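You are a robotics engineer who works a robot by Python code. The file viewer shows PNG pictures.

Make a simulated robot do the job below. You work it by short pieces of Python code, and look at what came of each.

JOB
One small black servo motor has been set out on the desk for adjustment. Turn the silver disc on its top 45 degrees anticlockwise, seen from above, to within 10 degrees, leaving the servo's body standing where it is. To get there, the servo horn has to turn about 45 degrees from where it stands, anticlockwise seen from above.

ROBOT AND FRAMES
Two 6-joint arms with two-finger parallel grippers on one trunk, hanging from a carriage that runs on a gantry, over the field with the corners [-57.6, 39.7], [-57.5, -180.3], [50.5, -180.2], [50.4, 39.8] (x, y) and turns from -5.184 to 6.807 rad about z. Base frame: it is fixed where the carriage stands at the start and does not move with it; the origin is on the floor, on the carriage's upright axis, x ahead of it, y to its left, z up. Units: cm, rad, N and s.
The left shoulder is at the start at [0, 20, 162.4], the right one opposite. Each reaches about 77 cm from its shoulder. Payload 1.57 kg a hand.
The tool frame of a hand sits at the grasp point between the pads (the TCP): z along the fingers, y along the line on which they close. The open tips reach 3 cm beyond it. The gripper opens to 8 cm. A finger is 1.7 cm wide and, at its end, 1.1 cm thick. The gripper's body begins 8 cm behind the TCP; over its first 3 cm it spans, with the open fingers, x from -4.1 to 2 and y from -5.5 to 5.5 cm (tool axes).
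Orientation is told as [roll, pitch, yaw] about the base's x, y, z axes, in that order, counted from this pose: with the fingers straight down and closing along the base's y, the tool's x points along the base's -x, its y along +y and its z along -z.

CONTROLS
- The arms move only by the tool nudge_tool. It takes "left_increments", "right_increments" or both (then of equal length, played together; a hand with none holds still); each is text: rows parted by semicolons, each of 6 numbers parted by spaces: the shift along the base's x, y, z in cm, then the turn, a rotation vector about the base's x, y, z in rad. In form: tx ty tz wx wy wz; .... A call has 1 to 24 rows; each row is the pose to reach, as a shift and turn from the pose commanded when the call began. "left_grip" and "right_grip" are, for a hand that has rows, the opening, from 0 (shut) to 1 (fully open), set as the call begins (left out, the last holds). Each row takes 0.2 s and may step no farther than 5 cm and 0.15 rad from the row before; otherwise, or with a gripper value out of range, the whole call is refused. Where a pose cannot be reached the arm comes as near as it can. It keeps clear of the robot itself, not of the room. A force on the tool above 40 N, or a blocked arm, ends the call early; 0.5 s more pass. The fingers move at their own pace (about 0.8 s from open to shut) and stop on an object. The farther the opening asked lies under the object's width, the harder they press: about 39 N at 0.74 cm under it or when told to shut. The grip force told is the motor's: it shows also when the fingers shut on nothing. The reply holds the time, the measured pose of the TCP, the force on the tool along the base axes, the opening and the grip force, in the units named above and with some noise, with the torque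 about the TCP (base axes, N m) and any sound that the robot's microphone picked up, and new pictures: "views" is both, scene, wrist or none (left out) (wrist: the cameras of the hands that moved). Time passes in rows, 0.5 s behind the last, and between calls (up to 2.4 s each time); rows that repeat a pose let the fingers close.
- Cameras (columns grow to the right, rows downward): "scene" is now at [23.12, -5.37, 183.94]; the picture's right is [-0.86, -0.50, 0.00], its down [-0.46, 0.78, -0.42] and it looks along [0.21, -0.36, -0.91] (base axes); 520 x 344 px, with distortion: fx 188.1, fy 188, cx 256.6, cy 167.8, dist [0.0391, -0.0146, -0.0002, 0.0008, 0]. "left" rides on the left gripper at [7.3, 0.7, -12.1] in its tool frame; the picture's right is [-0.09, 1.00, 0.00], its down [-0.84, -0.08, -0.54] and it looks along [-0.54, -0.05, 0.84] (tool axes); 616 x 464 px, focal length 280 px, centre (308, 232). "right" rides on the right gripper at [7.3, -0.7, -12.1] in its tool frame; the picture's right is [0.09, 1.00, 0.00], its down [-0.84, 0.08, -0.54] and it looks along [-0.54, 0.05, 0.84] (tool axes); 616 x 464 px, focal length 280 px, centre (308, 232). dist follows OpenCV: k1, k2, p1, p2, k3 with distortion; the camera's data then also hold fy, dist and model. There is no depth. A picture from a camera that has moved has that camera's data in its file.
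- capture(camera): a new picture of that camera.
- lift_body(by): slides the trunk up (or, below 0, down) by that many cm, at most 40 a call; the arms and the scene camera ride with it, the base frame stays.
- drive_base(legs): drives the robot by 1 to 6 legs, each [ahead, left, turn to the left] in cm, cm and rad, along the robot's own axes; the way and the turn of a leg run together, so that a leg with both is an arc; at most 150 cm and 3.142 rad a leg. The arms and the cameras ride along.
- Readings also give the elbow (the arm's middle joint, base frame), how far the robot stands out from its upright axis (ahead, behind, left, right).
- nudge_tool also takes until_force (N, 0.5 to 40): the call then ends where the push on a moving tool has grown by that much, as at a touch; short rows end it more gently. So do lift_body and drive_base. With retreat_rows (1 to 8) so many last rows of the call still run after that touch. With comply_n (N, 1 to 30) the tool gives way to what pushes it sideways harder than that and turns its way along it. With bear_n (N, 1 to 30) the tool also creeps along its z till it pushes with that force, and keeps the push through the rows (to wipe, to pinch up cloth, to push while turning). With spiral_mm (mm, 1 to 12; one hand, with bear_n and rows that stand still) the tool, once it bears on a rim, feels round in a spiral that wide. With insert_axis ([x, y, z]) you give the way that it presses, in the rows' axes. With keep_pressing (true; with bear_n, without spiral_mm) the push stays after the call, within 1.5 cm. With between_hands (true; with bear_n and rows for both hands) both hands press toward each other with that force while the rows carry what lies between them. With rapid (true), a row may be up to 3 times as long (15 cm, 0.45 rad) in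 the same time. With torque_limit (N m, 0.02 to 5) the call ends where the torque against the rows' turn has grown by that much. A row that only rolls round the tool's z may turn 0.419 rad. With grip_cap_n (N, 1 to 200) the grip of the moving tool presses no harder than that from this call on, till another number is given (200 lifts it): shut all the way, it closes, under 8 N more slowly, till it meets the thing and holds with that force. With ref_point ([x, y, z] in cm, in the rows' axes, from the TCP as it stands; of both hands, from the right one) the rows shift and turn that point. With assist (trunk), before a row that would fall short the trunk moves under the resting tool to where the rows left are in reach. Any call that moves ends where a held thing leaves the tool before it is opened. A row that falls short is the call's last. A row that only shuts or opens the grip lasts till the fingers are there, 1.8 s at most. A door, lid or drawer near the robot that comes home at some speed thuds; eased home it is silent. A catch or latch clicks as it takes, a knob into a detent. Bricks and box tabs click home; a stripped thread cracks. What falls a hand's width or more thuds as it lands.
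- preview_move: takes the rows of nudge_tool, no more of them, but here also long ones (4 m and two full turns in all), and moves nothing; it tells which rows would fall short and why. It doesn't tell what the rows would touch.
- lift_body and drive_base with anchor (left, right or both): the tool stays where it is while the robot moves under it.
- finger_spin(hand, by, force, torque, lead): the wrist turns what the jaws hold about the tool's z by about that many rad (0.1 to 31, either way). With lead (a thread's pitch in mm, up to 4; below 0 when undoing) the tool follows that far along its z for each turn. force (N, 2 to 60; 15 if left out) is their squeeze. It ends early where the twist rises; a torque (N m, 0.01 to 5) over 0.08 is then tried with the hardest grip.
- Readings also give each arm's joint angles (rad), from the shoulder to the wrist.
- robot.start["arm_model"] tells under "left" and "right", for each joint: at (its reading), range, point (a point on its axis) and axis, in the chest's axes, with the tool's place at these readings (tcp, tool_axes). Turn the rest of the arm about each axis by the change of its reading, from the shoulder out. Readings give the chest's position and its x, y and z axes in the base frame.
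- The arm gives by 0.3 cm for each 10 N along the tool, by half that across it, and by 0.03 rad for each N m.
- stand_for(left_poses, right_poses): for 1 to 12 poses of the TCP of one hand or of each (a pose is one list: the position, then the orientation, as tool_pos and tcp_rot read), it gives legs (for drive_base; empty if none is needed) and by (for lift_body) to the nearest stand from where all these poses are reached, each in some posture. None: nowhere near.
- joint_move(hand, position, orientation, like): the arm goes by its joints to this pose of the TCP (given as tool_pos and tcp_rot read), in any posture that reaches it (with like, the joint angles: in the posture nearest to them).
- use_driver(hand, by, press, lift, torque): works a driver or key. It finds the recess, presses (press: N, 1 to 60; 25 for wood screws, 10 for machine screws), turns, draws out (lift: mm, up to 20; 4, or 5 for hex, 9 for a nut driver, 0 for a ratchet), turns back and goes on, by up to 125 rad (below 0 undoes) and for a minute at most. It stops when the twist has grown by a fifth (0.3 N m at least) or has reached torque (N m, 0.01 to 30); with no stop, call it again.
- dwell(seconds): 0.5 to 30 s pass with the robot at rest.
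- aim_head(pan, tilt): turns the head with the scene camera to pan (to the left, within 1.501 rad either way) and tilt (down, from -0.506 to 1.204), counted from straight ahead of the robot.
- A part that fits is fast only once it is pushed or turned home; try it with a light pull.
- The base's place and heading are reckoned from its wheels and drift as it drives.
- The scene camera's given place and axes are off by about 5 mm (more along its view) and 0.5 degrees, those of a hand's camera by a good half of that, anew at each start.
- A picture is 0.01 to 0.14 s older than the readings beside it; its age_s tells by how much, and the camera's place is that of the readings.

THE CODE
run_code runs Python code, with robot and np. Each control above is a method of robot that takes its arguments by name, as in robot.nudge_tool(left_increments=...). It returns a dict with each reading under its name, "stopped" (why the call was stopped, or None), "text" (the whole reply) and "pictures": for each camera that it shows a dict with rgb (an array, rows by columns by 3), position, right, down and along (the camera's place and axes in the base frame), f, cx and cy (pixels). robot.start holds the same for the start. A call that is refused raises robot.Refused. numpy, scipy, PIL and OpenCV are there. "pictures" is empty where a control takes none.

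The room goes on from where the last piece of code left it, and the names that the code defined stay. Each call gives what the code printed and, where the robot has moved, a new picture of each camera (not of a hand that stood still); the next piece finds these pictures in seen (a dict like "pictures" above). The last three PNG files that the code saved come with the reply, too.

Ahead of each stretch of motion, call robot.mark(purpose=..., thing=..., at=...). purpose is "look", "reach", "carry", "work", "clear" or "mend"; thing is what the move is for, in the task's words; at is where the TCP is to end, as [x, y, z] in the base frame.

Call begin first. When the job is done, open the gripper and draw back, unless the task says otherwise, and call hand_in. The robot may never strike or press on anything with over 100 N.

Request:
begin()

```text
The code runs in /workdir/runs/start0.
clock: 0.0
left_tool_pos: [32.13, 20.02, 96.36]
left_tcp_rot: [0.0, 0.001, 0.001]
left_contact_force: [0.1, -0.4, 0.0]
left_wrist_torque: [0.0, 0.0, -0.01]
left_opening: 8.02
left_gripper_force: 0.1
left_joint angles: [0.0, 0.452, 0.0, 0.419, 0.0, -0.871, 0.0]
left_elbow: [16.03, 20.05, 136.59]
right_tool_pos: [30.42, -25.54, 96.45]
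right_tcp_rot: [0.0, 0.0, 0.0]
right_contact_force: [0.2, -0.6, -0.6]
right_wrist_torque: [0.0, -0.01, 0.01]
right_opening: 8.01
right_gripper_force: 0.1
right_joint angles: [0.18, 0.353, 0.0, 0.607, 0.0, -0.96, -0.18]
right_elbow: [13.61, -22.62, 135.18]
trunk travel left (down, up): [-62.3, 1.3]
robot x, y, heading: [0.25, 0.25, -0.0]
stands out: [36.2, 9.4, 26.3, 31.0]
chest position: [-0.04, 0.02, 162.39]
chest axes: [[1.0, 0.0, 0.0], [0.0, 1.0, 0.0], [0.0, 0.0, 1.0]]
head pan, tilt: [-1.044, 1.136]
at 0 s; pictures: scene, right, left
```

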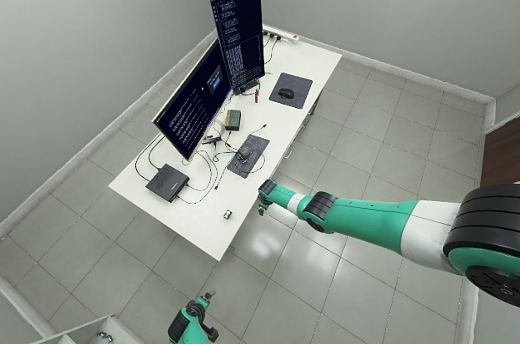

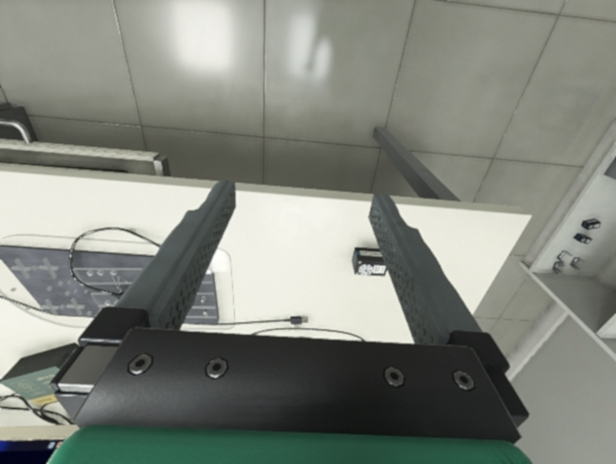

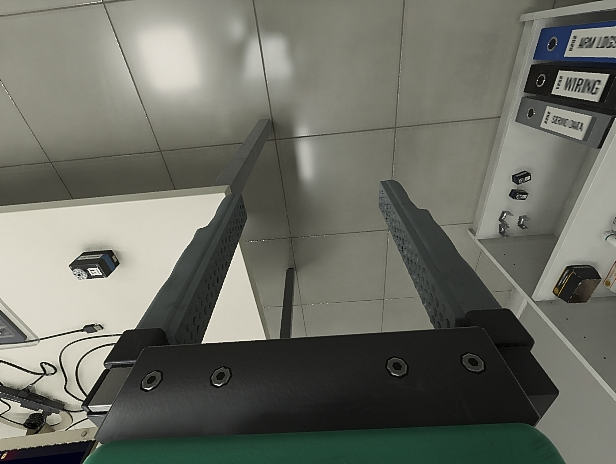

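```python
import cv2
from PIL import Image
S=robot.start
print(S.keys())
P=S['pictures']
for k,p in P.items():
    print(k,{a:b for a,b in p.items() if a!='rgb'})
def crop(p,x0,y0,x1,y1,s,name):
    im=Image.fromarray(np.asarray(p['rgb']).astype(np.uint8)).crop((x0,y0,x1,y1)).resize(((x1-x0)*s,(y1-y0)*s),Image.BICUBIC)
    im.save(name)
crop(P['left'],55,230,135,295,12,'l.png')
crop(P['right'],330,230,410,295,12,'r.png')
crop(P['scene'],190,180,290,270,9,'s.png')
print(S['arm_model'])
```

```text
dict_keys(['stopped', 'text', 'clock', 'left_tool_pos', 'left_tcp_rot', 'left_contact_force', 'left_wrist_torque', 'left_opening', 'left_gripper_force', 'left_joint angles', 'left_elbow', 'right_tool_pos', 'right_tcp_rot', 'right_contact_force', 'right_wrist_torque', 'right_opening', 'right_gripper_force', 'right_joint angles', 'right_elbow', 'trunk travel left (down, up)', 'robot x, y, heading', 'stands out', 'chest position', 'chest axes', 'head pan, tilt', 'pictures', 'arm_model'])
scene {'position': array([ 23.12,  -5.37, 183.94]), 'right': array([-0.8642, -0.5031,  0.    ]), 'down': array([-0.4564,  0.7839, -0.421 ]), 'along': array([ 0.2118, -0.3638, -0.9071]), 'f': 188.1, 'cx': 256.6, 'cy': 167.8, 'fy': 188.0, 'dist': array([ 0.0391, -0.0146, -0.0002,  0.0008,  0.    ]), 'model': 'radial', 'age_s': 0.097}
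right {'position': array([ 23.14, -26.24, 108.5 ]), 'right': array([-9.290e-02,  9.956e-01, -5.000e-04]), 'down': array([0.8364, 0.0783, 0.5425]), 'along': array([ 0.5402,  0.0501, -0.8401]), 'f': 279.6, 'cx': 308.0, 'cy': 232.0, 'age_s': 0.094}
left {'position': array([ 24.68,  20.83, 108.46]), 'right': array([ 9.480e-02,  9.955e-01, -6.000e-04]), 'down': array([ 0.8359, -0.0793,  0.5432]), 'along': array([ 0.5407, -0.052 , -0.8396]), 'f': 279.6, 'cx': 308.0, 'cy': 232.0, 'age_s': 0.115}
{'left': {'at': [0.0, 0.45204, 0.0, 0.41836, 0.0, -0.8704, 0.0], 'range': [[-1.8675, 1.8675], [-1.15192, 2.16421], [0.0, 0.0], [0.03491, 2.56563], [-2.86234, 2.86234], [-0.95993, 2.00713], [-3.00197, 3.00197]], 'point': [[0.0, 19.96, 9.52], [0.0, 19.96, 0.0], [3.97, 19.96, -8.17], [16.24, 19.96, -25.79], [19.84, 19.96, -33.19], [32.06, 19.96, -43.49], [32.06, 19.96, -50.49]], 'axis': [[0.0, 0.0, 1.0], [0.0, -1.0, 0.0], [0.0, 0.0, 0.0], [0.0, -1.0, 0.0], [-0.7646, 0.0, 0.6445], [0.0, -1.0, 0.0], [-0.0001, 0.0, 1.0]], 'slides': [False, False, False, False, False, False, False], 'tcp': [32.06, 19.96, -65.99], 'tool_axes': [[-1.0, 0.0, -0.0001], [0.0, 1.0, 0.0], [0.0001, 0.0, -1.0]]}, 'right': {'at': [0.18012, 0.35343, 0.0, 0.60668, 0.0, -0.95993, -0.18012], 'range': [[-1.8675, 1.8675], [-1.15192, 2.16421], [0.0, 0.0], [0.03491, 2.56563], [-2.86234, 2.86234], [-0.95993, 2.00713], [-3.00197, 3.00197]], 'point': [[0.0, -19.96, 9.52], [0.0, -19.96, 0.0], [3.09, -20.52, -8.52], [13.4, -22.4, -27.26], [17.58, -23.16, -34.31], [30.46, -25.5, -43.48], [30.46, -25.5, -50.48]], 'axis': [[0.0, 0.0, -1.0], [-0.1792, -0.9838, 0.0], [0.0, 0.0, 0.0], [-0.1792, -0.9838, 0.0], [0.8059, -0.1468, -0.5735], [-0.1791, -0.9838, 0.0], [0.0, 0.0, -1.0]], 'slides': [False, False, False, False, False, False, False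], 'tcp': [30.46, -25.51, -65.98], 'tool_axes': [[-1.0, 0.0, 0.0], [0.0, 1.0, 0.0], [0.0, 0.0, -1.0]]}}
at 0 s; pictures: l.png, r.png, s.png
```

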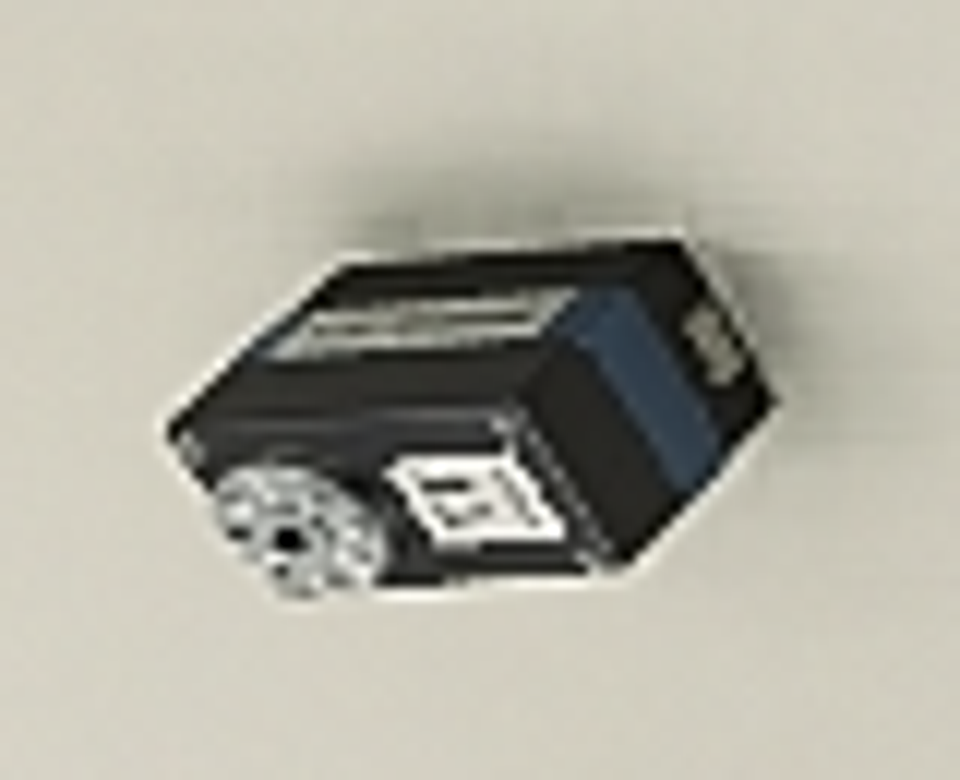

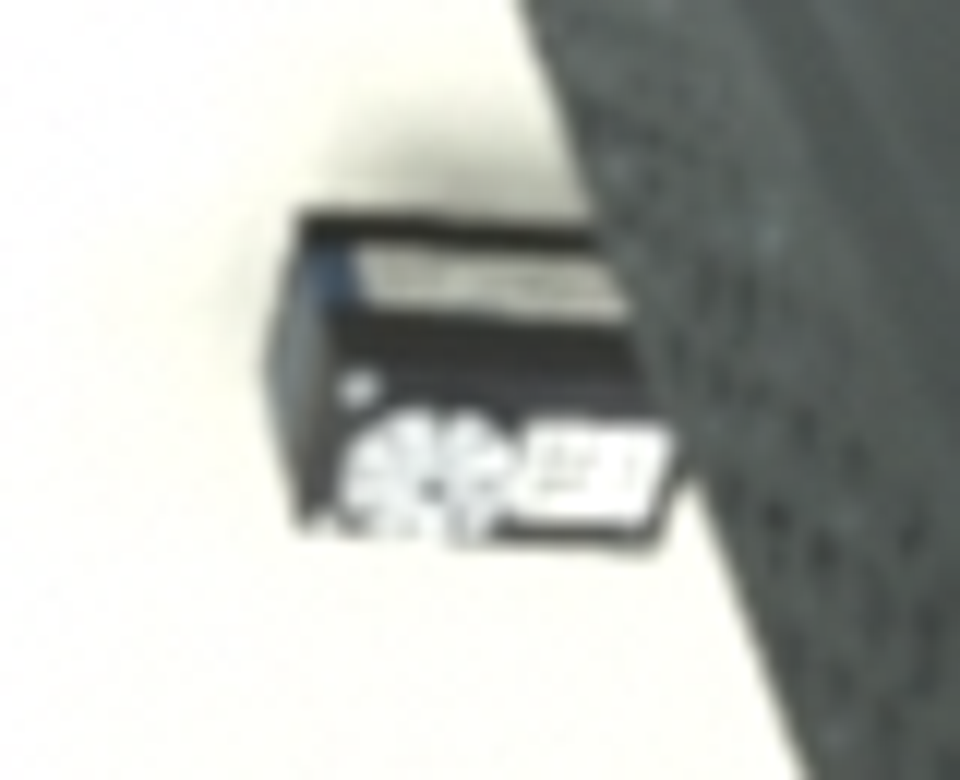

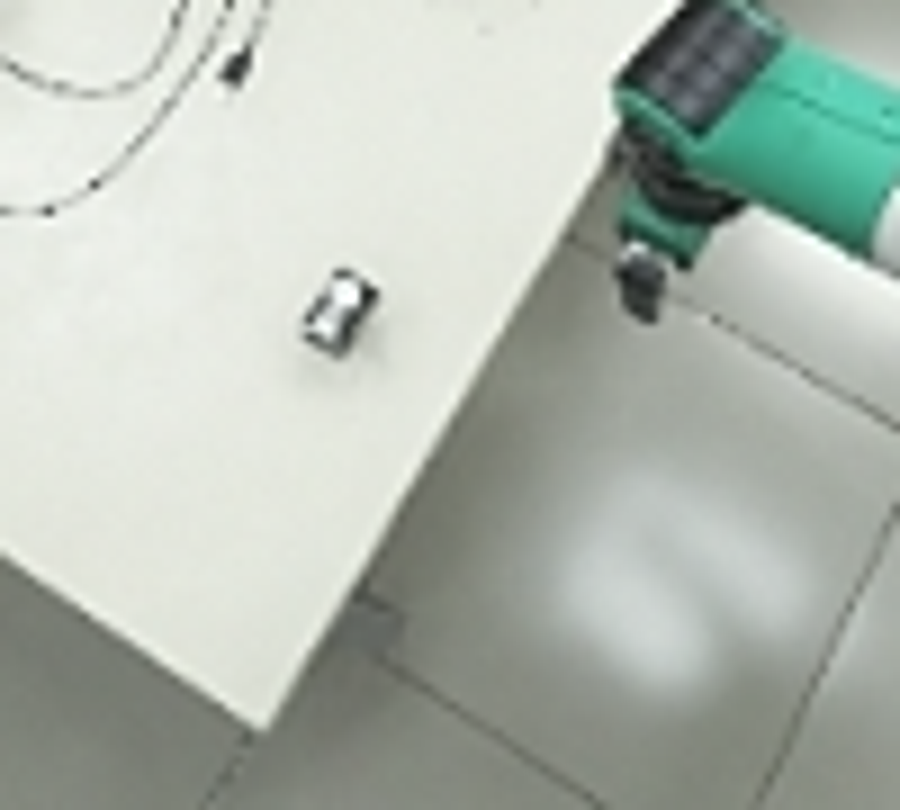

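```python
def ray(p,u,v):
    if 'dist' in p:
        K=np.array([[p['f'],0,p['cx']],[0,p['fy'],p['cy']],[0,0,1]])
        x,y=cv2.undistortPoints(np.array([[[u,v]]],float),K,np.array(p['dist']))[0,0]
    else:
        x=(u-p['cx'])/p['f'];y=(v-p['cy'])/p['f']
    d=np.array(p['along'])+x*np.array(p['right'])+y*np.array(p['down'])
    return np.array(p['position'],float),d/np.linalg.norm(d)
def tri(rs):
    A=np.zeros((3,3));b=np.zeros(3)
    for o,d in rs:
        M=np.eye(3)-np.outer(d,d);A+=M;b+=M@o
    X=np.linalg.solve(A,b)
    return X,[np.linalg.norm(np.cross(X-o,d)) for o,d in rs]
def onz(p,u,v,z):
    o,d=ray(p,u,v);return o+d*(z-o[2])/d[2]
def proj(p,X):
    X=np.atleast_2d(X)-np.array(p['position'])
    c=np.stack([X@p['right'],X@p['down'],X@p['along']],1)
    if 'dist' in p:
        K=np.array([[p['f'],0,p['cx']],[0,p['fy'],p['cy']],[0,0,1]])
        return cv2.projectPoints(c,np.zeros(3),np.zeros(3),K,np.array(p['dist']))[0][:,0]
    return np.stack([p['cx']+p['f']*c[:,0]/c[:,2],p['cy']+p['f']*c[:,1]/c[:,2]],1)
np.set_printoptions(precision=3,suppress=True)
L=lambda x,y:ray(P['left'],55+x/12,230+y/12)
R=lambda x,y:ray(P['right'],330+x/12,230+y/12)
Sc=lambda x,y:ray(P['scene'],190+x/9,180+y/9)
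print('horn',tri([L(290,541),R(433,488)]),tri([L(290,541),R(433,488),Sc(347,292)]))
print('bottom near right',tri([L(340,266),R(300,210)]))
print('top near right',tri([L(165,432),R(338,372)]))
print('screw',tri([L(187,445),R(358,387)]))
print('top far left',tri([L(625,572),R(660,556)]))
print('label',tri([L(385,470),R(530,425)]),tri([L(512,455),R(672,430)]),tri([L(570,540),R(640,523)]),tri([L(437,545),R(510,517)]))
print('table corner',tri([ray(P['left'],231,186),ray(P['right'],532,214),Sc(264,730)]))
for n,(x,y) in dict(a=(165,432),b=(515,402),c=(625,572)).items():
    print(n,onz(P['left'],55+x/12,230+y/12,78.5))
for n,(x,y) in dict(a=(340,266),b=(678,238),c=(782,402)).items():
    print(n,onz(P['left'],55+x/12,230+y/12,75))
```

```text
horn (array([ 49.041, -15.346,  77.368]), [np.float64(0.0013448782246251003), np.float64(0.001344878224646477)]) (array([ 48.419, -15.67 ,  77.617]), [np.float64(0.71473591283149), np.float64(0.3557309208846133), np.float64(0.975294315363319)])
bottom near right (array([ 47.693, -16.674,  73.526]), [np.float64(0.0785336941827492), np.float64(0.0785336941827632)])
top near right (array([ 47.763, -16.663,  76.771]), [np.float64(0.06177215387329047), np.float64(0.06177215387328764)])
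screw (array([ 47.912, -16.403,  76.855]), [np.float64(0.05364999352148137), np.float64(0.0536499935214834)])
top far left (array([ 50.363, -12.084,  76.797]), [np.float64(0.012805527100066614), np.float64(0.01280552710006701)])
label (array([ 48.44 , -14.177,  76.82 ]), [np.float64(0.033169301147548375), np.float64(0.033169301147526316)]) (array([ 48.322, -12.455,  76.864]), [np.float64(0.03487578191244133), np.float64(0.03487578191243992)]) (array([ 49.788, -12.486,  76.836]), [np.float64(0.011052720366910648), np.float64(0.011052720366928984)]) (array([ 49.724, -14.149,  76.898]), [np.float64(0.060837814863780475), np.float64(0.06083781486377695)])
table corner (array([39.387,  7.777, 72.46 ]), [np.float64(0.8695107997209911), np.float64(0.7146185309312548), np.float64(1.1926487227656453)])
a [ 46.431 -14.573  78.5  ]
b [ 46.387 -10.323  78.5  ]
c [ 48.997 -10.322  78.5  ]
a [ 46.632 -15.043  75.   ]
b [ 46.614 -10.64   75.   ]
c [ 49.245 -10.553  75.   ]
at 0 s; pictures: none, as the robot has not moved
```

```python
from scipy.spatial.transform import Rotation as Rot
R0=np.diag([-1.,1,-1])
def rpy2R(r): return Rot.from_euler('xyz',r).as_matrix()@R0
def R2rpy(M): return Rot.from_matrix(M@R0.T).as_euler('xyz')
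for rows in ["0 0 -1 0 0 0;0 0 -2 0 0 0;0 0 -3 0 0 0;0 0 -5 0 0 0;0 0 -8 0 0 0","0 0 1 0 0 0;0 0 2 0 0 0;0 0 3 0 0 0;0 0 5 0 0 0;0 0 8 0 0 0"]:
    print(robot.preview_move(right_increments=rows)['text'])
a=np.radians(45)
for name,lp in dict(fromY=[49.05,-11.8,76.6,0,-a,-np.pi/2],fromX=[47.5,-14.4,76.6,0,-a,0]).items():
    print(name,rpy2R(lp[3:]).T)
    for y0 in [-0.4,1.17]:
        rp=[[49.04,-15.35,79.9,0,0,y0],[49.04,-15.35,79.9,0,0,y0+0.785]]
        try:
            r=robot.stand_for(left_poses=[lp],right_poses=rp);print(y0,r['text'] if r else r)
        except Exception as e: print(e)
print(robot.stand_for(right_poses=rp))
crop(P['left'],150,160,480,350,3,'l.png')
crop(P['scene'],90,0,350,344,4,'s.png')
```

```text
right hand would fall short: row 2, 3, 4, 5 (row 2: the arm is stretched; short by 0.9 cm and 0.0 rad; no clear posture reaches the last pose from here; with assist the robot looks for a place from which the rows are in reach)
right hand would fall short: row 1, 2, 3, 4, 5 (row 1: joint 5 at its end (1 is at the shoulder); short by 1.0 cm and 0.0 rad; no clear posture reaches the last pose from here; it does with the tool turned by [-0.524, 0.0, 0.0] rad about the base axes; with assist the robot looks for a place from which the rows are in reach)
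fromY [[-0.     0.707 -0.707]
 [ 1.     0.     0.   ]
 [ 0.    -0.707 -0.707]]
-0.4 legs: None
by: None
1.17 legs: None
by: None
fromX [[-0.707  0.    -0.707]
 [ 0.     1.     0.   ]
 [ 0.707  0.    -0.707]]
-0.4 legs: None
by: None
1.17 legs: None
by: None
{'stopped': None, 'text': 'legs: [[50.11, -0.02, 0.0]]\nby: -20.0', 'legs': [[50.11, -0.02, 0.0]], 'by': -20.0, 'pictures': {}}
at 0 s; pictures: scene, l.png, s.png
```

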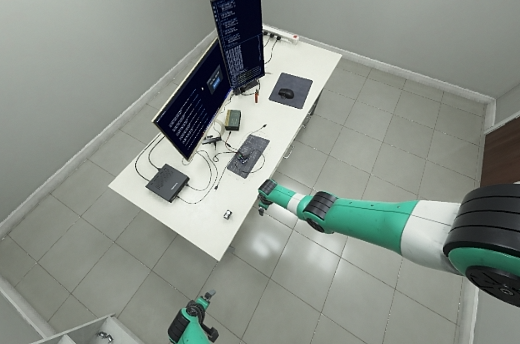

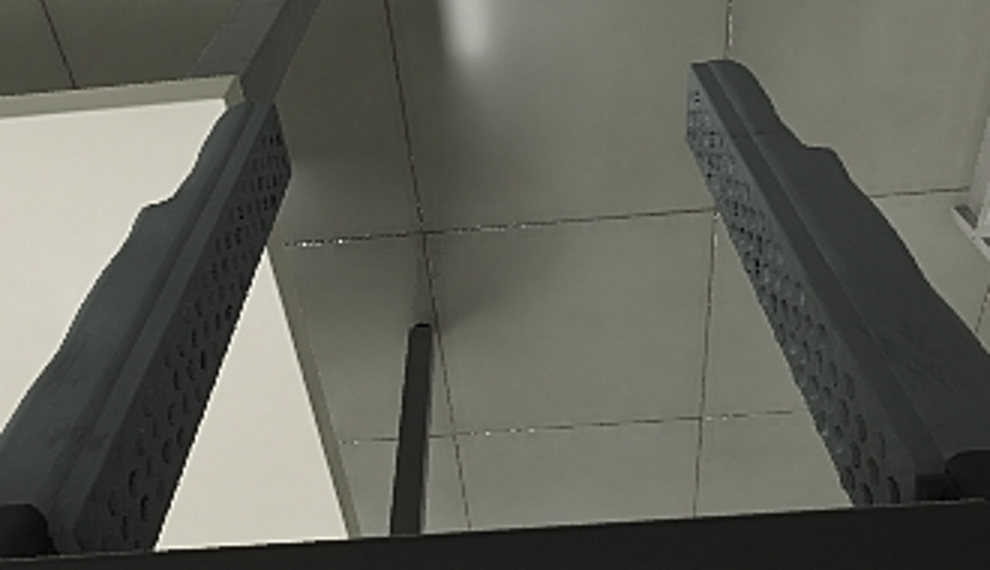

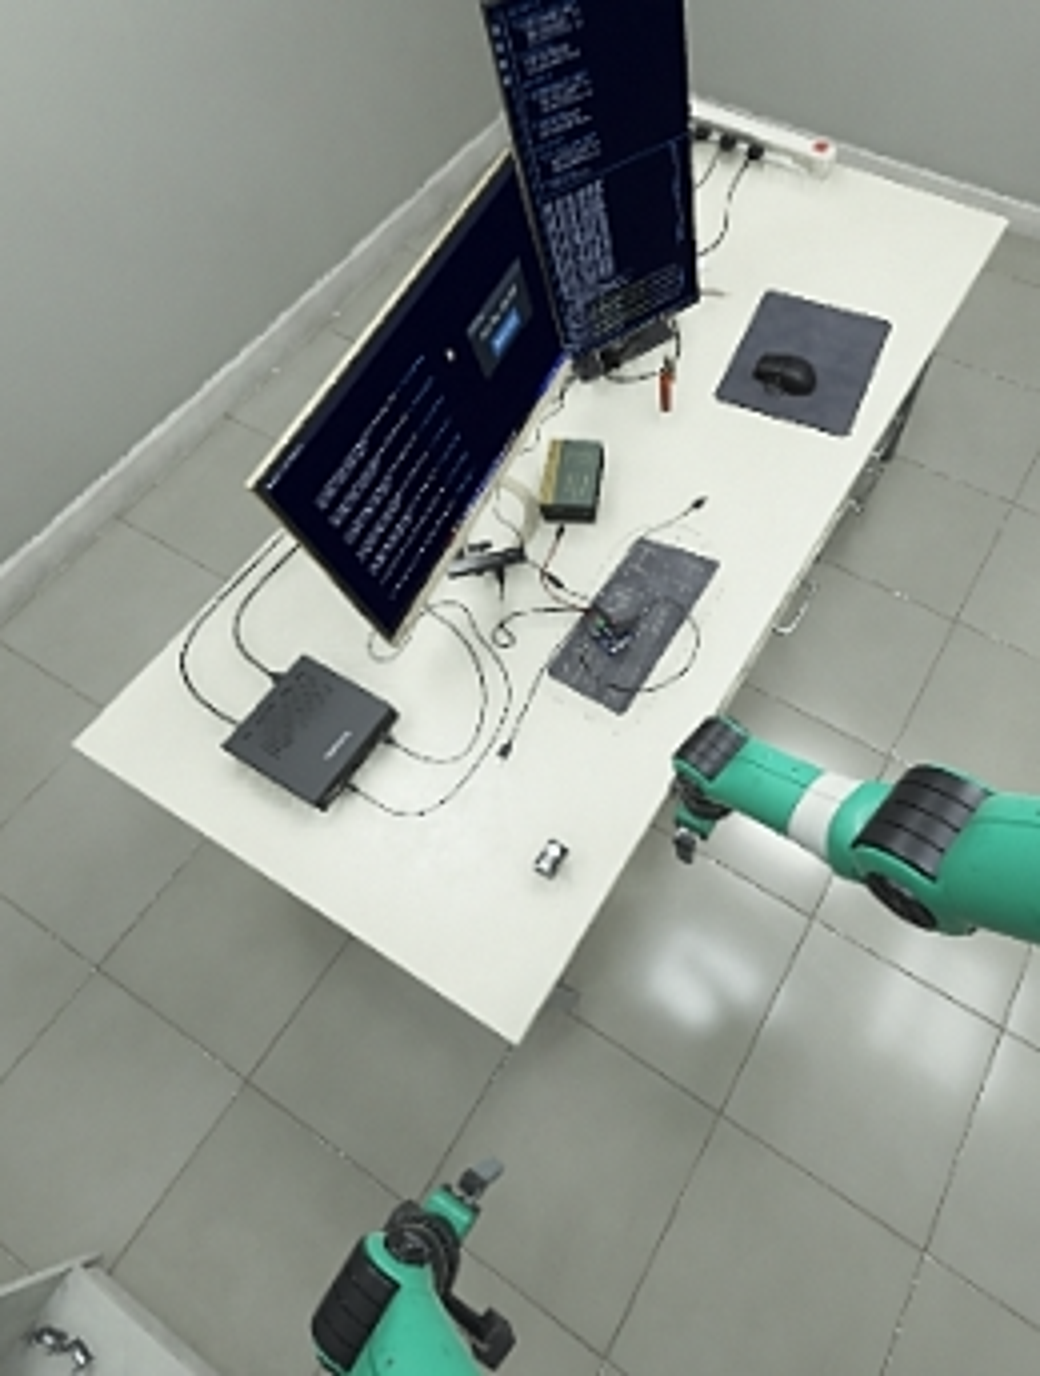

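```python
from scipy.optimize import least_squares
AM=S['arm_model']
def fk(h,q,pts=False):
    m=AM[h];M=np.eye(3);t=np.zeros(3);out=[]
    for i in range(7):
        ax=np.array(m['axis'][i],float);p=np.array(m['point'][i],float)
        out.append(M@p+t)
        if np.linalg.norm(ax)<.5: continue
        Ri=Rot.from_rotvec(ax/np.linalg.norm(ax)*(q[i]-m['at'][i])).as_matrix()
        t=t+M@(p-Ri@p);M=M@Ri
    r=(M@np.array(m['tcp'])+t,M@np.array(m['tool_axes']).T)
    return r+(np.array(out),) if pts else r
idx=[0,1,3,4,5,6]
def ik(h,p,M,q0):
    rg=np.array(AM[h]['range'])[idx].copy();rg[2,0]=0.25
    def f(x):
        q=np.zeros(7);q[idx]=x;a,b=fk(h,q)
        return np.r_[a-p,20*Rot.from_matrix(b@M.T).as_rotvec()]
    x0=np.clip(np.array(q0)[idx],rg[:,0]+1e-3,rg[:,1]-1e-3);x0[2]=max(x0[2],0.4)
    s=least_squares(f,x0,bounds=(rg[:,0],rg[:,1]));q=np.zeros(7);q[idx]=s.x
    return q,np.linalg.norm(s.fun)
Rz=lambda a:Rot.from_euler('z',a).as_matrix()
horn=np.array([49.04,-15.35,76.9])
def targets(a,yawr,ty=2.1,tz=74.95):
    ML=rpy2R([0,-a,-np.pi/2]);pl=np.array([horn[0],horn[1]+ty,tz])-3*ML[:,2]
    MR=rpy2R([0,0,yawr]);pr=horn+[0,0,3]
    return pl,ML,pr,MR
def stand(a,rl,azl,distl=53.45,distr=53.85):
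    pl,ML,pr,MR=targets(a,0)
    wl=pl-22.5*ML[:,2];wr=pr-22.5*MR[:,2]
    H=wl[2]+np.sqrt(distl**2-rl**2);rr=np.sqrt(distr**2-(H-wr[2])**2)
    sl=wl[:2]-rl*np.array([np.cos(azl),np.sin(azl)])
    v=sl-wr[:2];D=np.linalg.norm(v);an=np.arctan2(v[1],v[0])+np.arccos((D*D+rr*rr-39.92**2)/(2*D*rr))
    sr=wr[:2]+rr*np.array([np.cos(an),np.sin(an)])
    w=sl-sr
    return np.r_[(sl+sr)/2,H],np.arctan2(w[1],w[0])-np.pi/2,rr
for adeg in [45,48]:
  for rl in [8,11]:
    for az in [-70,-45,-20,0]:
        a=np.radians(adeg);C,th,rr=stand(a,rl,np.radians(az))
        pl,ML,pr,MR=targets(a,np.radians(67.5));B=Rz(-th)
        ql,el=ik('left',B@(pl-C),B@ML,[0,0,0,.6,-1,.5,0]);qr,er=ik('right',B@(pr-C),B@MR,AM['right']['at'])
        print(adeg,rl,az,C,round(np.degrees(th),1),round(rr,1),ql,round(el,2),qr,round(er,2))
for n,uv,z in [('mon bl',(187,160),83),('mon tl',(152,121),115),('mon tl',(152,121),120),('pc',(170,200),74),('usb',(216,187),74)]:
    print(n,onz(P['scene'],*uv,z))
```

```text
45 8 -70 [ 31.753  -1.364 145.829] -46.8 31.8 [-0.405 -0.108  0.     0.591 -0.748  0.363  0.463] 0.0 [-0.807  0.419  0.     0.488 -0.    -0.907 -1.188] 0.0
45 8 -45 [ 30.462  -4.775 145.829] -40.3 31.8 [-0.081 -0.108  0.     0.591 -1.345  0.539  0.694] 0.0 [-0.85   0.419  0.     0.487 -0.    -0.906 -1.032] 0.0
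45 8 -20 [ 30.159  -8.892 145.829] -34.7 31.8 [ 0.256 -0.108  0.     0.591 -1.74   0.74   0.703] 0.0 [-0.924  0.419  0.     0.487 -0.    -0.906 -0.86 ] 0.0
45 8 0 [ 30.765 -12.331 145.829] -31.0 31.8 [ 0.541 -0.108  0.     0.591 -2.005  0.894  0.638] 0.0 [-0.999  0.419  0.     0.487 -0.    -0.906 -0.72 ] 0.0
45 11 -70 [ 30.933   1.239 145.287] -45.9 32.6 [-0.42  -0.051  0.     0.591 -0.863  0.324  0.585] 0.0 [-0.718  0.436  0.     0.488 -0.    -0.923 -1.262] 0.0
45 11 -45 [ 28.964  -3.162 145.287] -38.0 32.6 [-0.122 -0.051  0.     0.591 -1.44   0.528  0.804] 0.0 [-0.772  0.436  0.     0.488 -0.    -0.923 -1.069] 0.0
45 11 -20 [ 28.43   -8.57  145.287] -31.0 32.6 [ 0.191 -0.051  0.     0.591 -1.801  0.751  0.786] 0.0 [-0.864  0.436  0.     0.487 -0.    -0.923 -0.855] 0.0
45 11 0 [ 29.287 -13.157 145.287] -26.0 32.6 [ 0.454 -0.051  0.     0.591 -2.045  0.919  0.703] 0.0 [-0.959  0.436  0.     0.487 -0.    -0.923 -0.673] 0.0
48 8 -70 [ 31.162   0.213 144.861] -49.3 33.1 [-0.361 -0.108  0.     0.591 -0.69   0.411  0.409] 0.0 [-0.784  0.449  0.     0.488 -0.    -0.936 -1.256] 0.0
48 8 -45 [ 29.693  -3.168 144.861] -43.3 33.1 [-0.03  -0.108  0.     0.591 -1.284  0.58   0.642] 0.0 [-0.827  0.449  0.     0.488 -0.    -0.936 -1.107] 0.0
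48 8 -20 [ 29.158  -7.232 144.861] -38.3 33.1 [ 0.319 -0.108  0.     0.591 -1.692  0.78   0.668] 0.0 [-0.898  0.449  0.     0.487 -0.    -0.936 -0.948] 0.0
48 8 0 [ 29.52  -10.6   144.861] -35.3 33.1 [ 0.615 -0.108  0.     0.591 -1.966  0.936  0.614] 0.0 [-0.971  0.449  0.     0.487 -0.    -0.936 -0.822] 0.0
48 11 -70 [ 30.423   2.705 144.319] -48.1 33.8 [-0.382 -0.051  0.     0.591 -0.783  0.369  0.509] 0.0 [-0.699  0.465  0.     0.488 -0.    -0.953 -1.318] 0.0
48 11 -45 [ 28.265  -1.671 144.319] -40.6 33.8 [-0.076 -0.051  0.     0.591 -1.37   0.566  0.744] 0.0 [-0.752  0.465  0.     0.488 -0.    -0.953 -1.135] 0.0
48 11 -20 [ 27.474  -7.039 144.319] -34.2 33.8 [ 0.248 -0.051  0.     0.591 -1.749  0.789  0.748] 0.0 [-0.842  0.465  0.     0.487 -0.    -0.952 -0.933] 0.0
48 11 0 [ 28.046 -11.578 144.319] -30.0 33.8 [ 0.524 -0.051  0.     0.591 -2.004  0.959  0.678] 0.0 [-0.935  0.465  0.     0.487 -0.    -0.952 -0.767] 0.0
mon bl [ 85.411 -29.284  83.   ]
mon tl [ 91.711 -29.388 115.   ]
mon tl [ 86.736 -27.646 120.   ]
pc [82.569 -5.434 74.   ]
usb [ 63.797 -25.674  74.   ]
at 0 s; pictures: none, as the robot has not moved
```

```python
def fmt(rows): return ';'.join(' '.join('%.4f'%v for v in r) for r in rows)
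def ease(n):
    s=np.arange(1,n+1)/n
    return 0.5*s+0.5*(3*s*s-2*s**3)
def jrows(h,q0,q1,n,B=np.eye(3)):
    p0,M0=fk(h,q0);rows=[]
    for s in ease(n):
        p,M=fk(h,np.array(q0)*(1-s)+np.array(q1)*s)
        rows.append(np.r_[B@(p-p0),B@Rot.from_matrix(M@M0.T).as_rotvec()])
    return np.array(rows)
for adeg in [40,45,48]:
  for yr in [-22.5,45,67.5,90,112.5]:
    a=np.radians(adeg);C,th,rr=stand(a,9,np.radians(-25))
    pl,ML,pr,MR=targets(a,np.radians(yr));B=Rz(-th)
    ql,el=ik('left',B@(pl-C),B@ML,[0,0,0,.6,-1,.5,0]);qr,er=ik('right',B@(pr-C),B@MR,AM['right']['at'])
    r=robot.preview_move(left_increments=fmt(jrows('left',AM['left']['at'],ql,18)),right_increments=fmt(jrows('right',AM['right']['at'],qr,18)))
    print(adeg,yr,r['text'])
```

```text
40 -22.5 every row is in reach
40 45 every row is in reach
40 67.5 every row is in reach
40 90 every row is in reach
40 112.5 every row is in reach
45 -22.5 every row is in reach
45 45 every row is in reach
45 67.5 every row is in reach
45 90 every row is in reach
45 112.5 every row is in reach
48 -22.5 every row is in reach
48 45 every row is in reach
48 67.5 every row is in reach
48 90 every row is in reach
48 112.5 every row is in reach
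at 0 s; pictures: scene
```

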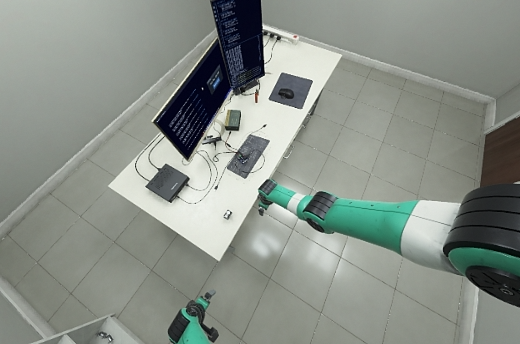

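```python
for adeg,ty,tz in [(45,1,75),(45,0,75),(45,-1,75),(45,-2,75),(45,-4,75),(35,2,75),(30,2,75),(25,2,75),(15,2,75)]:
  for yr in [67.5,112.5]:
    a=np.radians(adeg);C,th,rr=stand(a,9,np.radians(-25))
    pl,ML,pr,MR=targets(a,np.radians(yr),ty,tz);B=Rz(-th)
    ql,el=ik('left',B@(pl-C),B@ML,[0,0,0,.6,-1,.5,0]);qr,er=ik('right',B@(pr-C),B@MR,AM['right']['at'])
    r=robot.preview_move(left_increments=fmt(jrows('left',AM['left']['at'],ql,18)),right_increments=fmt(jrows('right',AM['right']['at'],qr,18)))
    print(adeg,ty,tz,yr,round(el,2),r['text'])
```

```text
45 1 75 67.5 0.0 every row is in reach
45 1 75 112.5 0.0 every row is in reach
45 0 75 67.5 0.0 every row is in reach
45 0 75 112.5 0.0 every row is in reach
45 -1 75 67.5 0.0 every row is in reach
45 -1 75 112.5 0.0 every row is in reach
45 -2 75 67.5 0.0 every row is in reach
45 -2 75 112.5 0.0 every row is in reach
45 -4 75 67.5 0.0 every row is in reach
45 -4 75 112.5 0.0 every row is in reach
35 2 75 67.5 0.0 every row is in reach
35 2 75 112.5 0.0 every row is in reach
30 2 75 67.5 0.0 every row is in reach
30 2 75 112.5 0.0 every row is in reach
25 2 75 67.5 0.0 every row is in reach
25 2 75 112.5 0.0 every row is in reach
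code4:34: RuntimeWarning: invalid value encountered in arccos
  v=sl-wr[:2];D=np.linalg.norm(v);an=np.arctan2(v[1],v[0])+np.arccos((D*D+rr*rr-39.92**2)/(2*D*rr))
numpy/linalg/_linalg.py:2431: RuntimeWarning: invalid value encountered in det
  r = _umath_linalg.det(a, signature=signature)
Traceback (most recent call last):
  File "code6", line 6, in <module>
    ql,el=ik('left',B@(pl-C),B@ML,[0,0,0,.6,-1,.5,0]);qr,er=ik('right',B@(pr-C),B@MR,AM['right']['at'])
          ~~^^^^^^^^^^^^^^^^^^^^^^^^^^^^^^^^^^^^^^^^^
  File "code4", line 21, in ik
    s=least_squares(f,x0,bounds=(rg[:,0],rg[:,1]));q=np.zeros(7);q[idx]=s.x
  File "code4", line 19, in f
    return np.r_[a-p,20*Rot.from_matrix(b@M.T).as_rotvec()]
                        ~~~~~~~~~~~~~~~^^^^^^^
numpy.linalg.LinAlgError: SVD did not converge
at 0 s; pictures: scene
```

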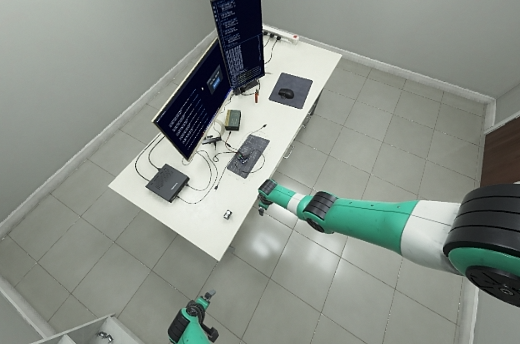

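```python
from scipy.spatial import cKDTree
def box(x0,x1,y0,y1,z0,z1,s=0.3):
    g=np.stack(np.meshgrid(*[np.linspace(a,b,max(2,int((b-a)/s)+1)) for a,b in [(x0,x1),(y0,y1),(z0,z1)]],indexing='ij'),-1)
    m=np.ones(g.shape[:3],bool);m[1:-1,1:-1,1:-1]=False
    return g[m]
def handpts(o):
    f=np.vstack([box(-.85,.85,o/2,o/2+1.1,0,3,.15),box(-.85,.85,o/2,o/2+1.7,-8,0)])
    return np.vstack([f,f*[1,-1,1]]),np.vstack([box(-4.1,2,-5.5,5.5,-11,-8),box(-4.8,4.8,-5.5,5.5,-26,-11,.6),box(4,10,-3,3,-16,-10.5,.6)])
def gap(pl,ML,ol,pr,MR,orr):
    A=[x@ML.T+pl for x in handpts(ol)];Bb=[x@MR.T+pr for x in handpts(orr)]
    return [round(float(cKDTree(x).query(y)[0].min()),2) for x in A for y in Bb]
a=np.radians(45)
for yr in [60,67.5,90,105,112.5]:
    pl,ML,pr,MR=targets(a,np.radians(yr));print(yr,gap(pl,ML,2.8,pr,MR,3.4))
C,th,rr=stand(a,9,np.radians(-25),53.25,53.9);print(C,np.degrees(th),rr)
pl,ML,pr,MR=targets(a,np.radians(65),3.1);B=Rz(-th)
qL,el=ik('left',B@(pl-C),B@ML,[0,0,0,.6,-1,.5,0]);qR,er=ik('right',B@(pr-C),B@MR,AM['right']['at'])
print(qL,el,qR,er)
rowsL=jrows('left',AM['left']['at'],qL,16);rowsR=jrows('right',AM['right']['at'],qR,16)
for rw in (rowsL,rowsR):
    d=np.diff(np.vstack([np.zeros(6),rw]),axis=0);print(np.linalg.norm(d[:,:3],axis=1).max(),np.linalg.norm(d[:,3:],axis=1).max(),rw[-1])
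for s in ease(16)[8:]:
    p1,M1=fk('left',np.array(AM['left']['at'])*(1-s)+qL*s);p2,M2=fk('right',np.array(AM['right']['at'])*(1-s)+qR*s)
    print(round(s,2),p1,p2,gap(p1,M1,5,p2,M2,3.6))
print(robot.preview_move(left_increments=fmt(rowsL),right_increments=fmt(rowsR))['text'])
for n,(x,y) in dict(a=(165,432),b=(515,402),c=(625,572)).items():
    print(n,onz(P['left'],55+x/12,230+y/12,76.8))
for n,(x,y) in dict(a=(340,266),b=(678,238),c=(782,402)).items():
    print(n,onz(P['left'],55+x/12,230+y/12,73.5))
```

```text
60 [0.51, 5.45, 4.55, 2.09]
67.5 [0.7, 5.7, 4.89, 2.38]
90 [1.41, 6.89, 6.13, 3.67]
105 [0.92, 6.11, 5.28, 2.74]
112.5 [0.7, 5.7, 4.89, 2.38]
[ 29.341  -7.699 145.465] -35.330416011271566 32.41300570659971
[ 0.285 -0.119  0.     0.645 -1.8    0.757  0.763] 2.604325608347776e-13 [-0.886  0.439  0.     0.471 -0.    -0.91  -0.865] 1.5674942191327072e-14
3.5937543697882344 0.12485783108163266 [-14.584 -10.55   -2.404  -0.374  -0.724  -0.903]
2.639989990897941 0.13637686991757791 [-9.964 30.66   0.415  0.    -0.     1.751]
0.58 [ 33.355  24.138 -67.226] [ 28.842  -6.521 -65.769] [23.61, 20.26, 20.44, 15.97]
0.65 [ 31.954  21.916 -67.375] [ 27.747  -4.163 -65.735] [20.23, 17.1, 17.31, 13.14]
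0.73 [ 30.01   19.428 -67.612] [ 26.512  -1.981 -65.702] [16.42, 14.09, 14.16, 10.41]
0.8 [ 27.617  16.893 -67.882] [ 25.193  -0.017 -65.669] [12.17, 11.41, 11.06, 7.96]
0.86 [ 24.943  14.505 -68.125] [ 23.857   1.695 -65.637] [8.09, 9.22, 8.58, 5.76]
0.92 [ 22.204  12.408 -68.297] [ 22.579   3.133 -65.609] [4.56, 7.65, 6.96, 4.18]
0.96 [ 19.637  10.694 -68.382] [ 21.433   4.287 -65.585] [2.17, 6.72, 6.25, 3.46]
1.0 [ 17.476   9.41  -68.394] [ 20.496   5.15  -65.565] [1.33, 6.23, 5.73, 2.98]
every row is in reach
a [ 47.665 -16.582  76.8  ]
b [ 47.618 -12.09   76.8  ]
c [ 50.377 -12.09   76.8  ]
a [ 47.616 -16.651  73.5  ]
b [ 47.597 -12.051  73.5  ]
c [ 50.347 -11.96   73.5  ]
at 0 s; pictures: scene
```

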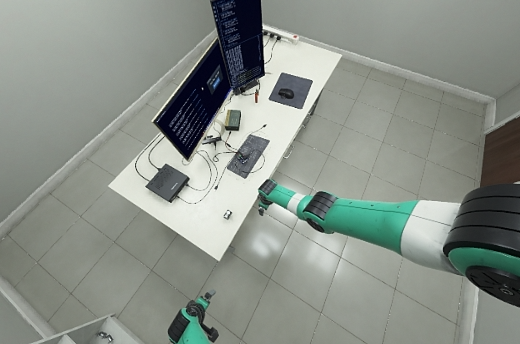

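```python
pl,ML,pr,MR=targets(a,np.radians(67.5),3.2);B=Rz(-th)
qL,el=ik('left',B@(pl-C),B@ML,[0,0,0,.6,-1,.5,0]);qR,er=ik('right',B@(pr-C),B@MR,AM['right']['at'])
rowsL=jrows('left',AM['left']['at'],qL,16);rowsR=jrows('right',AM['right']['at'],qR,16)
robot.mark(purpose="reach",thing="servo's body (left hand) and its silver disc (right hand)",at=[49.04,-15.35,79.9])
r=robot.nudge_tool(left_increments=fmt(rowsL),right_increments=fmt(rowsR),left_grip=0.62,right_grip=0.43)
print(r['text'])
print(fk('left',qL)[0]+[0,0,162.39],R2rpy(fk('left',qL)[1]),fk('right',qR)[0]+[0,0,162.39],R2rpy(fk('right',qR)[1]))
```

```text
clock: 3.9
left_tool_pos: [17.32, 9.68, 94.24]
left_tcp_rot: [0.0, -0.788, -0.954]
left_contact_force: [0.2, -0.3, 0.2]
left_wrist_torque: [0.03, 0.02, -0.01]
left_opening: 5.01
left_gripper_force: 0.0
left_joint angles: [0.326, -0.133, 0.0, 0.672, -1.841, 0.784, 0.773]
left_elbow: [-0.45, 19.62, 131.83]
right_tool_pos: [20.63, 5.21, 96.89]
right_tcp_rot: [-0.002, 0.001, 1.791]
right_contact_force: [0.4, 0.5, 0.3]
right_wrist_torque: [-0.03, 0.02, 0.0]
right_opening: 3.45
right_gripper_force: 0.1
right_joint angles: [-0.887, 0.44, 0.0, 0.475, -0.003, -0.915, -0.901]
right_elbow: [10.34, -7.65, 136.44]
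left joints allow a turn about the tool's z of: [3.665, -2.094]
right joints allow a turn about the tool's z of: [3.84, -2.094]
trunk travel left (down, up): [-62.3, 1.3]
robot x, y, heading: [0.25, 0.25, -0.0]
stands out: [27.2, 9.4, 28.0, 28.8]
chest position: [-0.04, 0.02, 162.38]
chest axes: [[1.0, 0.0, 0.0], [0.0, 1.0, 0.0], [0.0, 0.0, 1.0]]
head pan, tilt: [-1.044, 1.136]
[17.419  9.492 93.996] [ 0.    -0.785 -0.954] [20.496  5.15  96.825] [0.    0.    1.795]
at 4 s; pictures: scene, right, left
```

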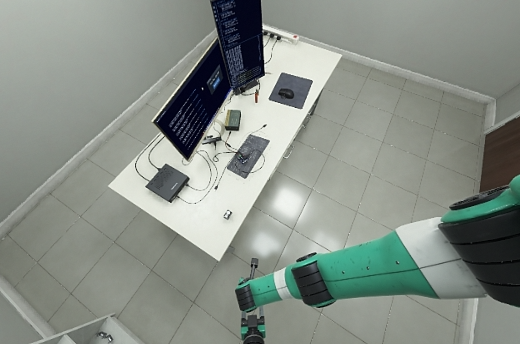

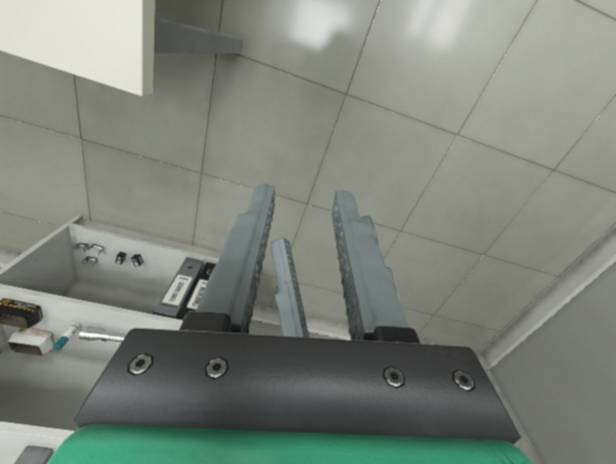

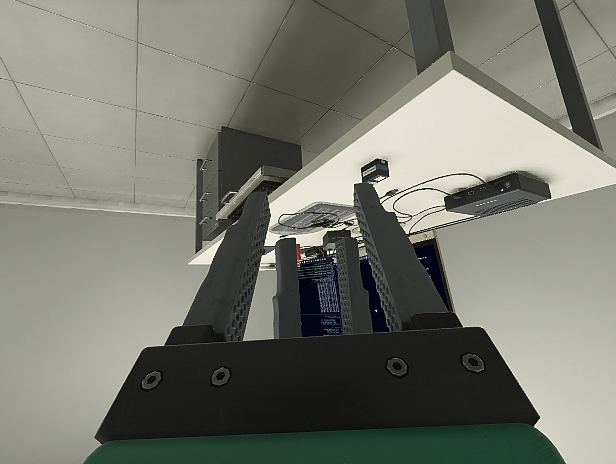

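```python
print(proj(seen['left'],[[49.04,-15.35,77.35],[47.62,-12.05,73.5],[50.38,-12.05,73.5]]))
P1=dict(seen)
crop(seen['left'],345,145,405,195,14,'l.png')
disp=horn[:2]-(Rz(th)@np.array([20.62,5.2,0]))[:2]
leg=(Rz(-th/2)[:2,:2]@disp)*(th/2)/np.sin(th/2)
print(disp,leg,th)
robot.mark(purpose="reach",thing="servo motor on the desk",at=[49.04,-15.35,96.9])
r=robot.drive_base(legs=[[float(leg[0]),float(leg[1]),float(th)]])
print(r['text'])
```

```text
[[371.941 183.451]
 [376.635 156.849]
 [386.942 159.677]]
[29.21  -7.668] [30.643  1.583] -0.6166320854960109
clock: 6.2
left_tool_pos: [49.35, -9.88, 94.11]
left_tcp_rot: [-0.001, -0.789, -1.567]
left_contact_force: [-0.2, -0.6, 0.3]
left_wrist_torque: [-0.03, 0.01, 0.01]
left_opening: 5.01
left_gripper_force: 0.1
left_joint angles: [0.325, -0.129, 0.0, 0.667, -1.838, 0.784, 0.77]
left_elbow: [40.2, 8.7, 131.61]
right_tool_pos: [49.57, -15.39, 96.94]
right_tcp_rot: [0.0, 0.004, 1.184]
right_contact_force: [-0.6, 0.2, 0.2]
right_wrist_torque: [0.0, 0.04, -0.03]
right_opening: 3.45
right_gripper_force: 0.1
right_joint angles: [-0.887, 0.436, 0.0, 0.482, -0.002, -0.918, -0.909]
right_elbow: [33.78, -19.72, 136.28]
trunk travel left (down, up): [-62.3, 1.3]
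robot x, y, heading: [29.72, -7.78, -0.61]
stands out: [27.2, 9.4, 28.0, 28.8]
chest position: [29.68, -7.79, 162.4]
chest axes: [[0.8185, -0.5746, 0.0], [0.5746, 0.8185, 0.0], [0.0, 0.0, 1.0]]
head pan, tilt: [-1.044, 1.136]
at 6 s; pictures: scene, right, left, l.png
```

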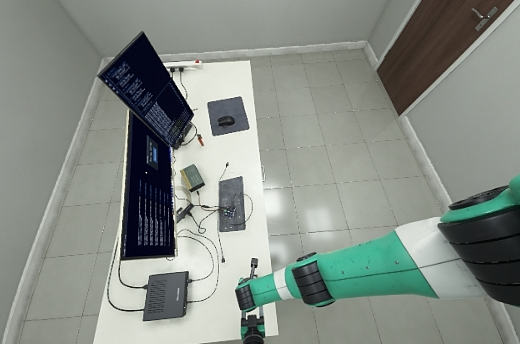

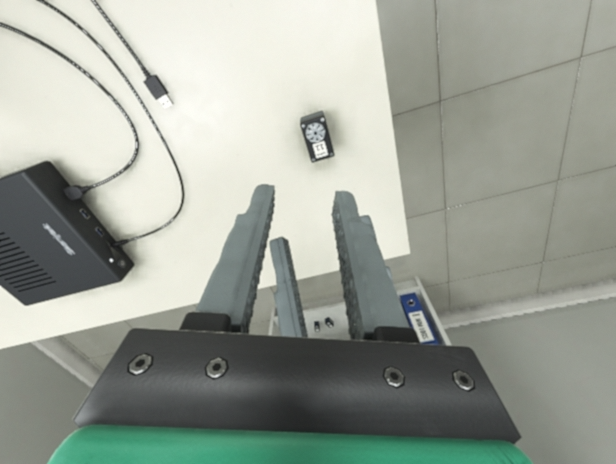

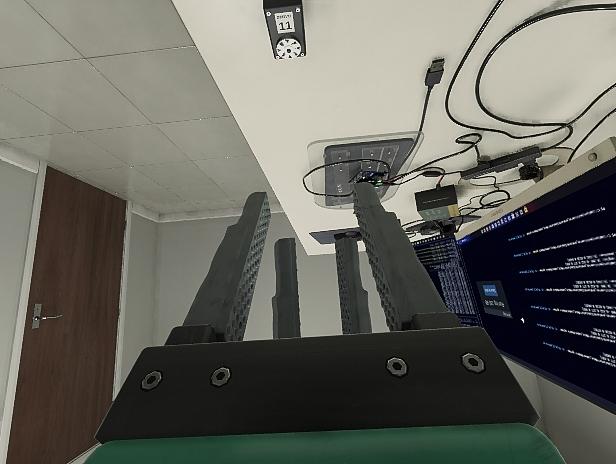

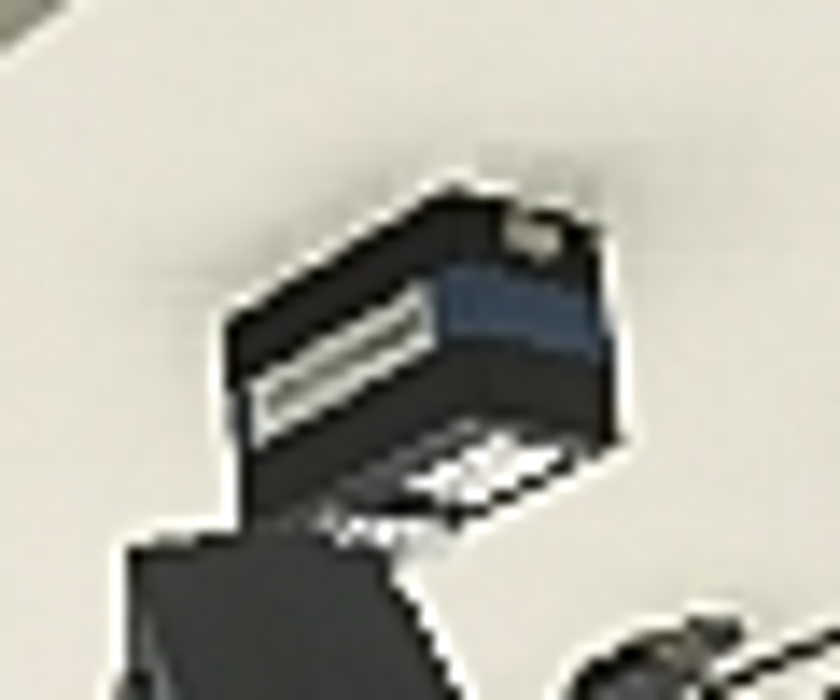

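```python
P2=dict(seen);r2=r
crop(seen['left'],250,0,320,70,14,'l.png')
crop(seen['right'],285,100,355,170,14,'r.png')
print(proj(seen['left'],[[49.04,-15.35,77.35]]),proj(seen['right'],[[49.04,-15.35,77.35]]))
```

```text
[[295.827  42.192]] [[313.141 130.697]]
at 6 s; pictures: l.png, r.png
```

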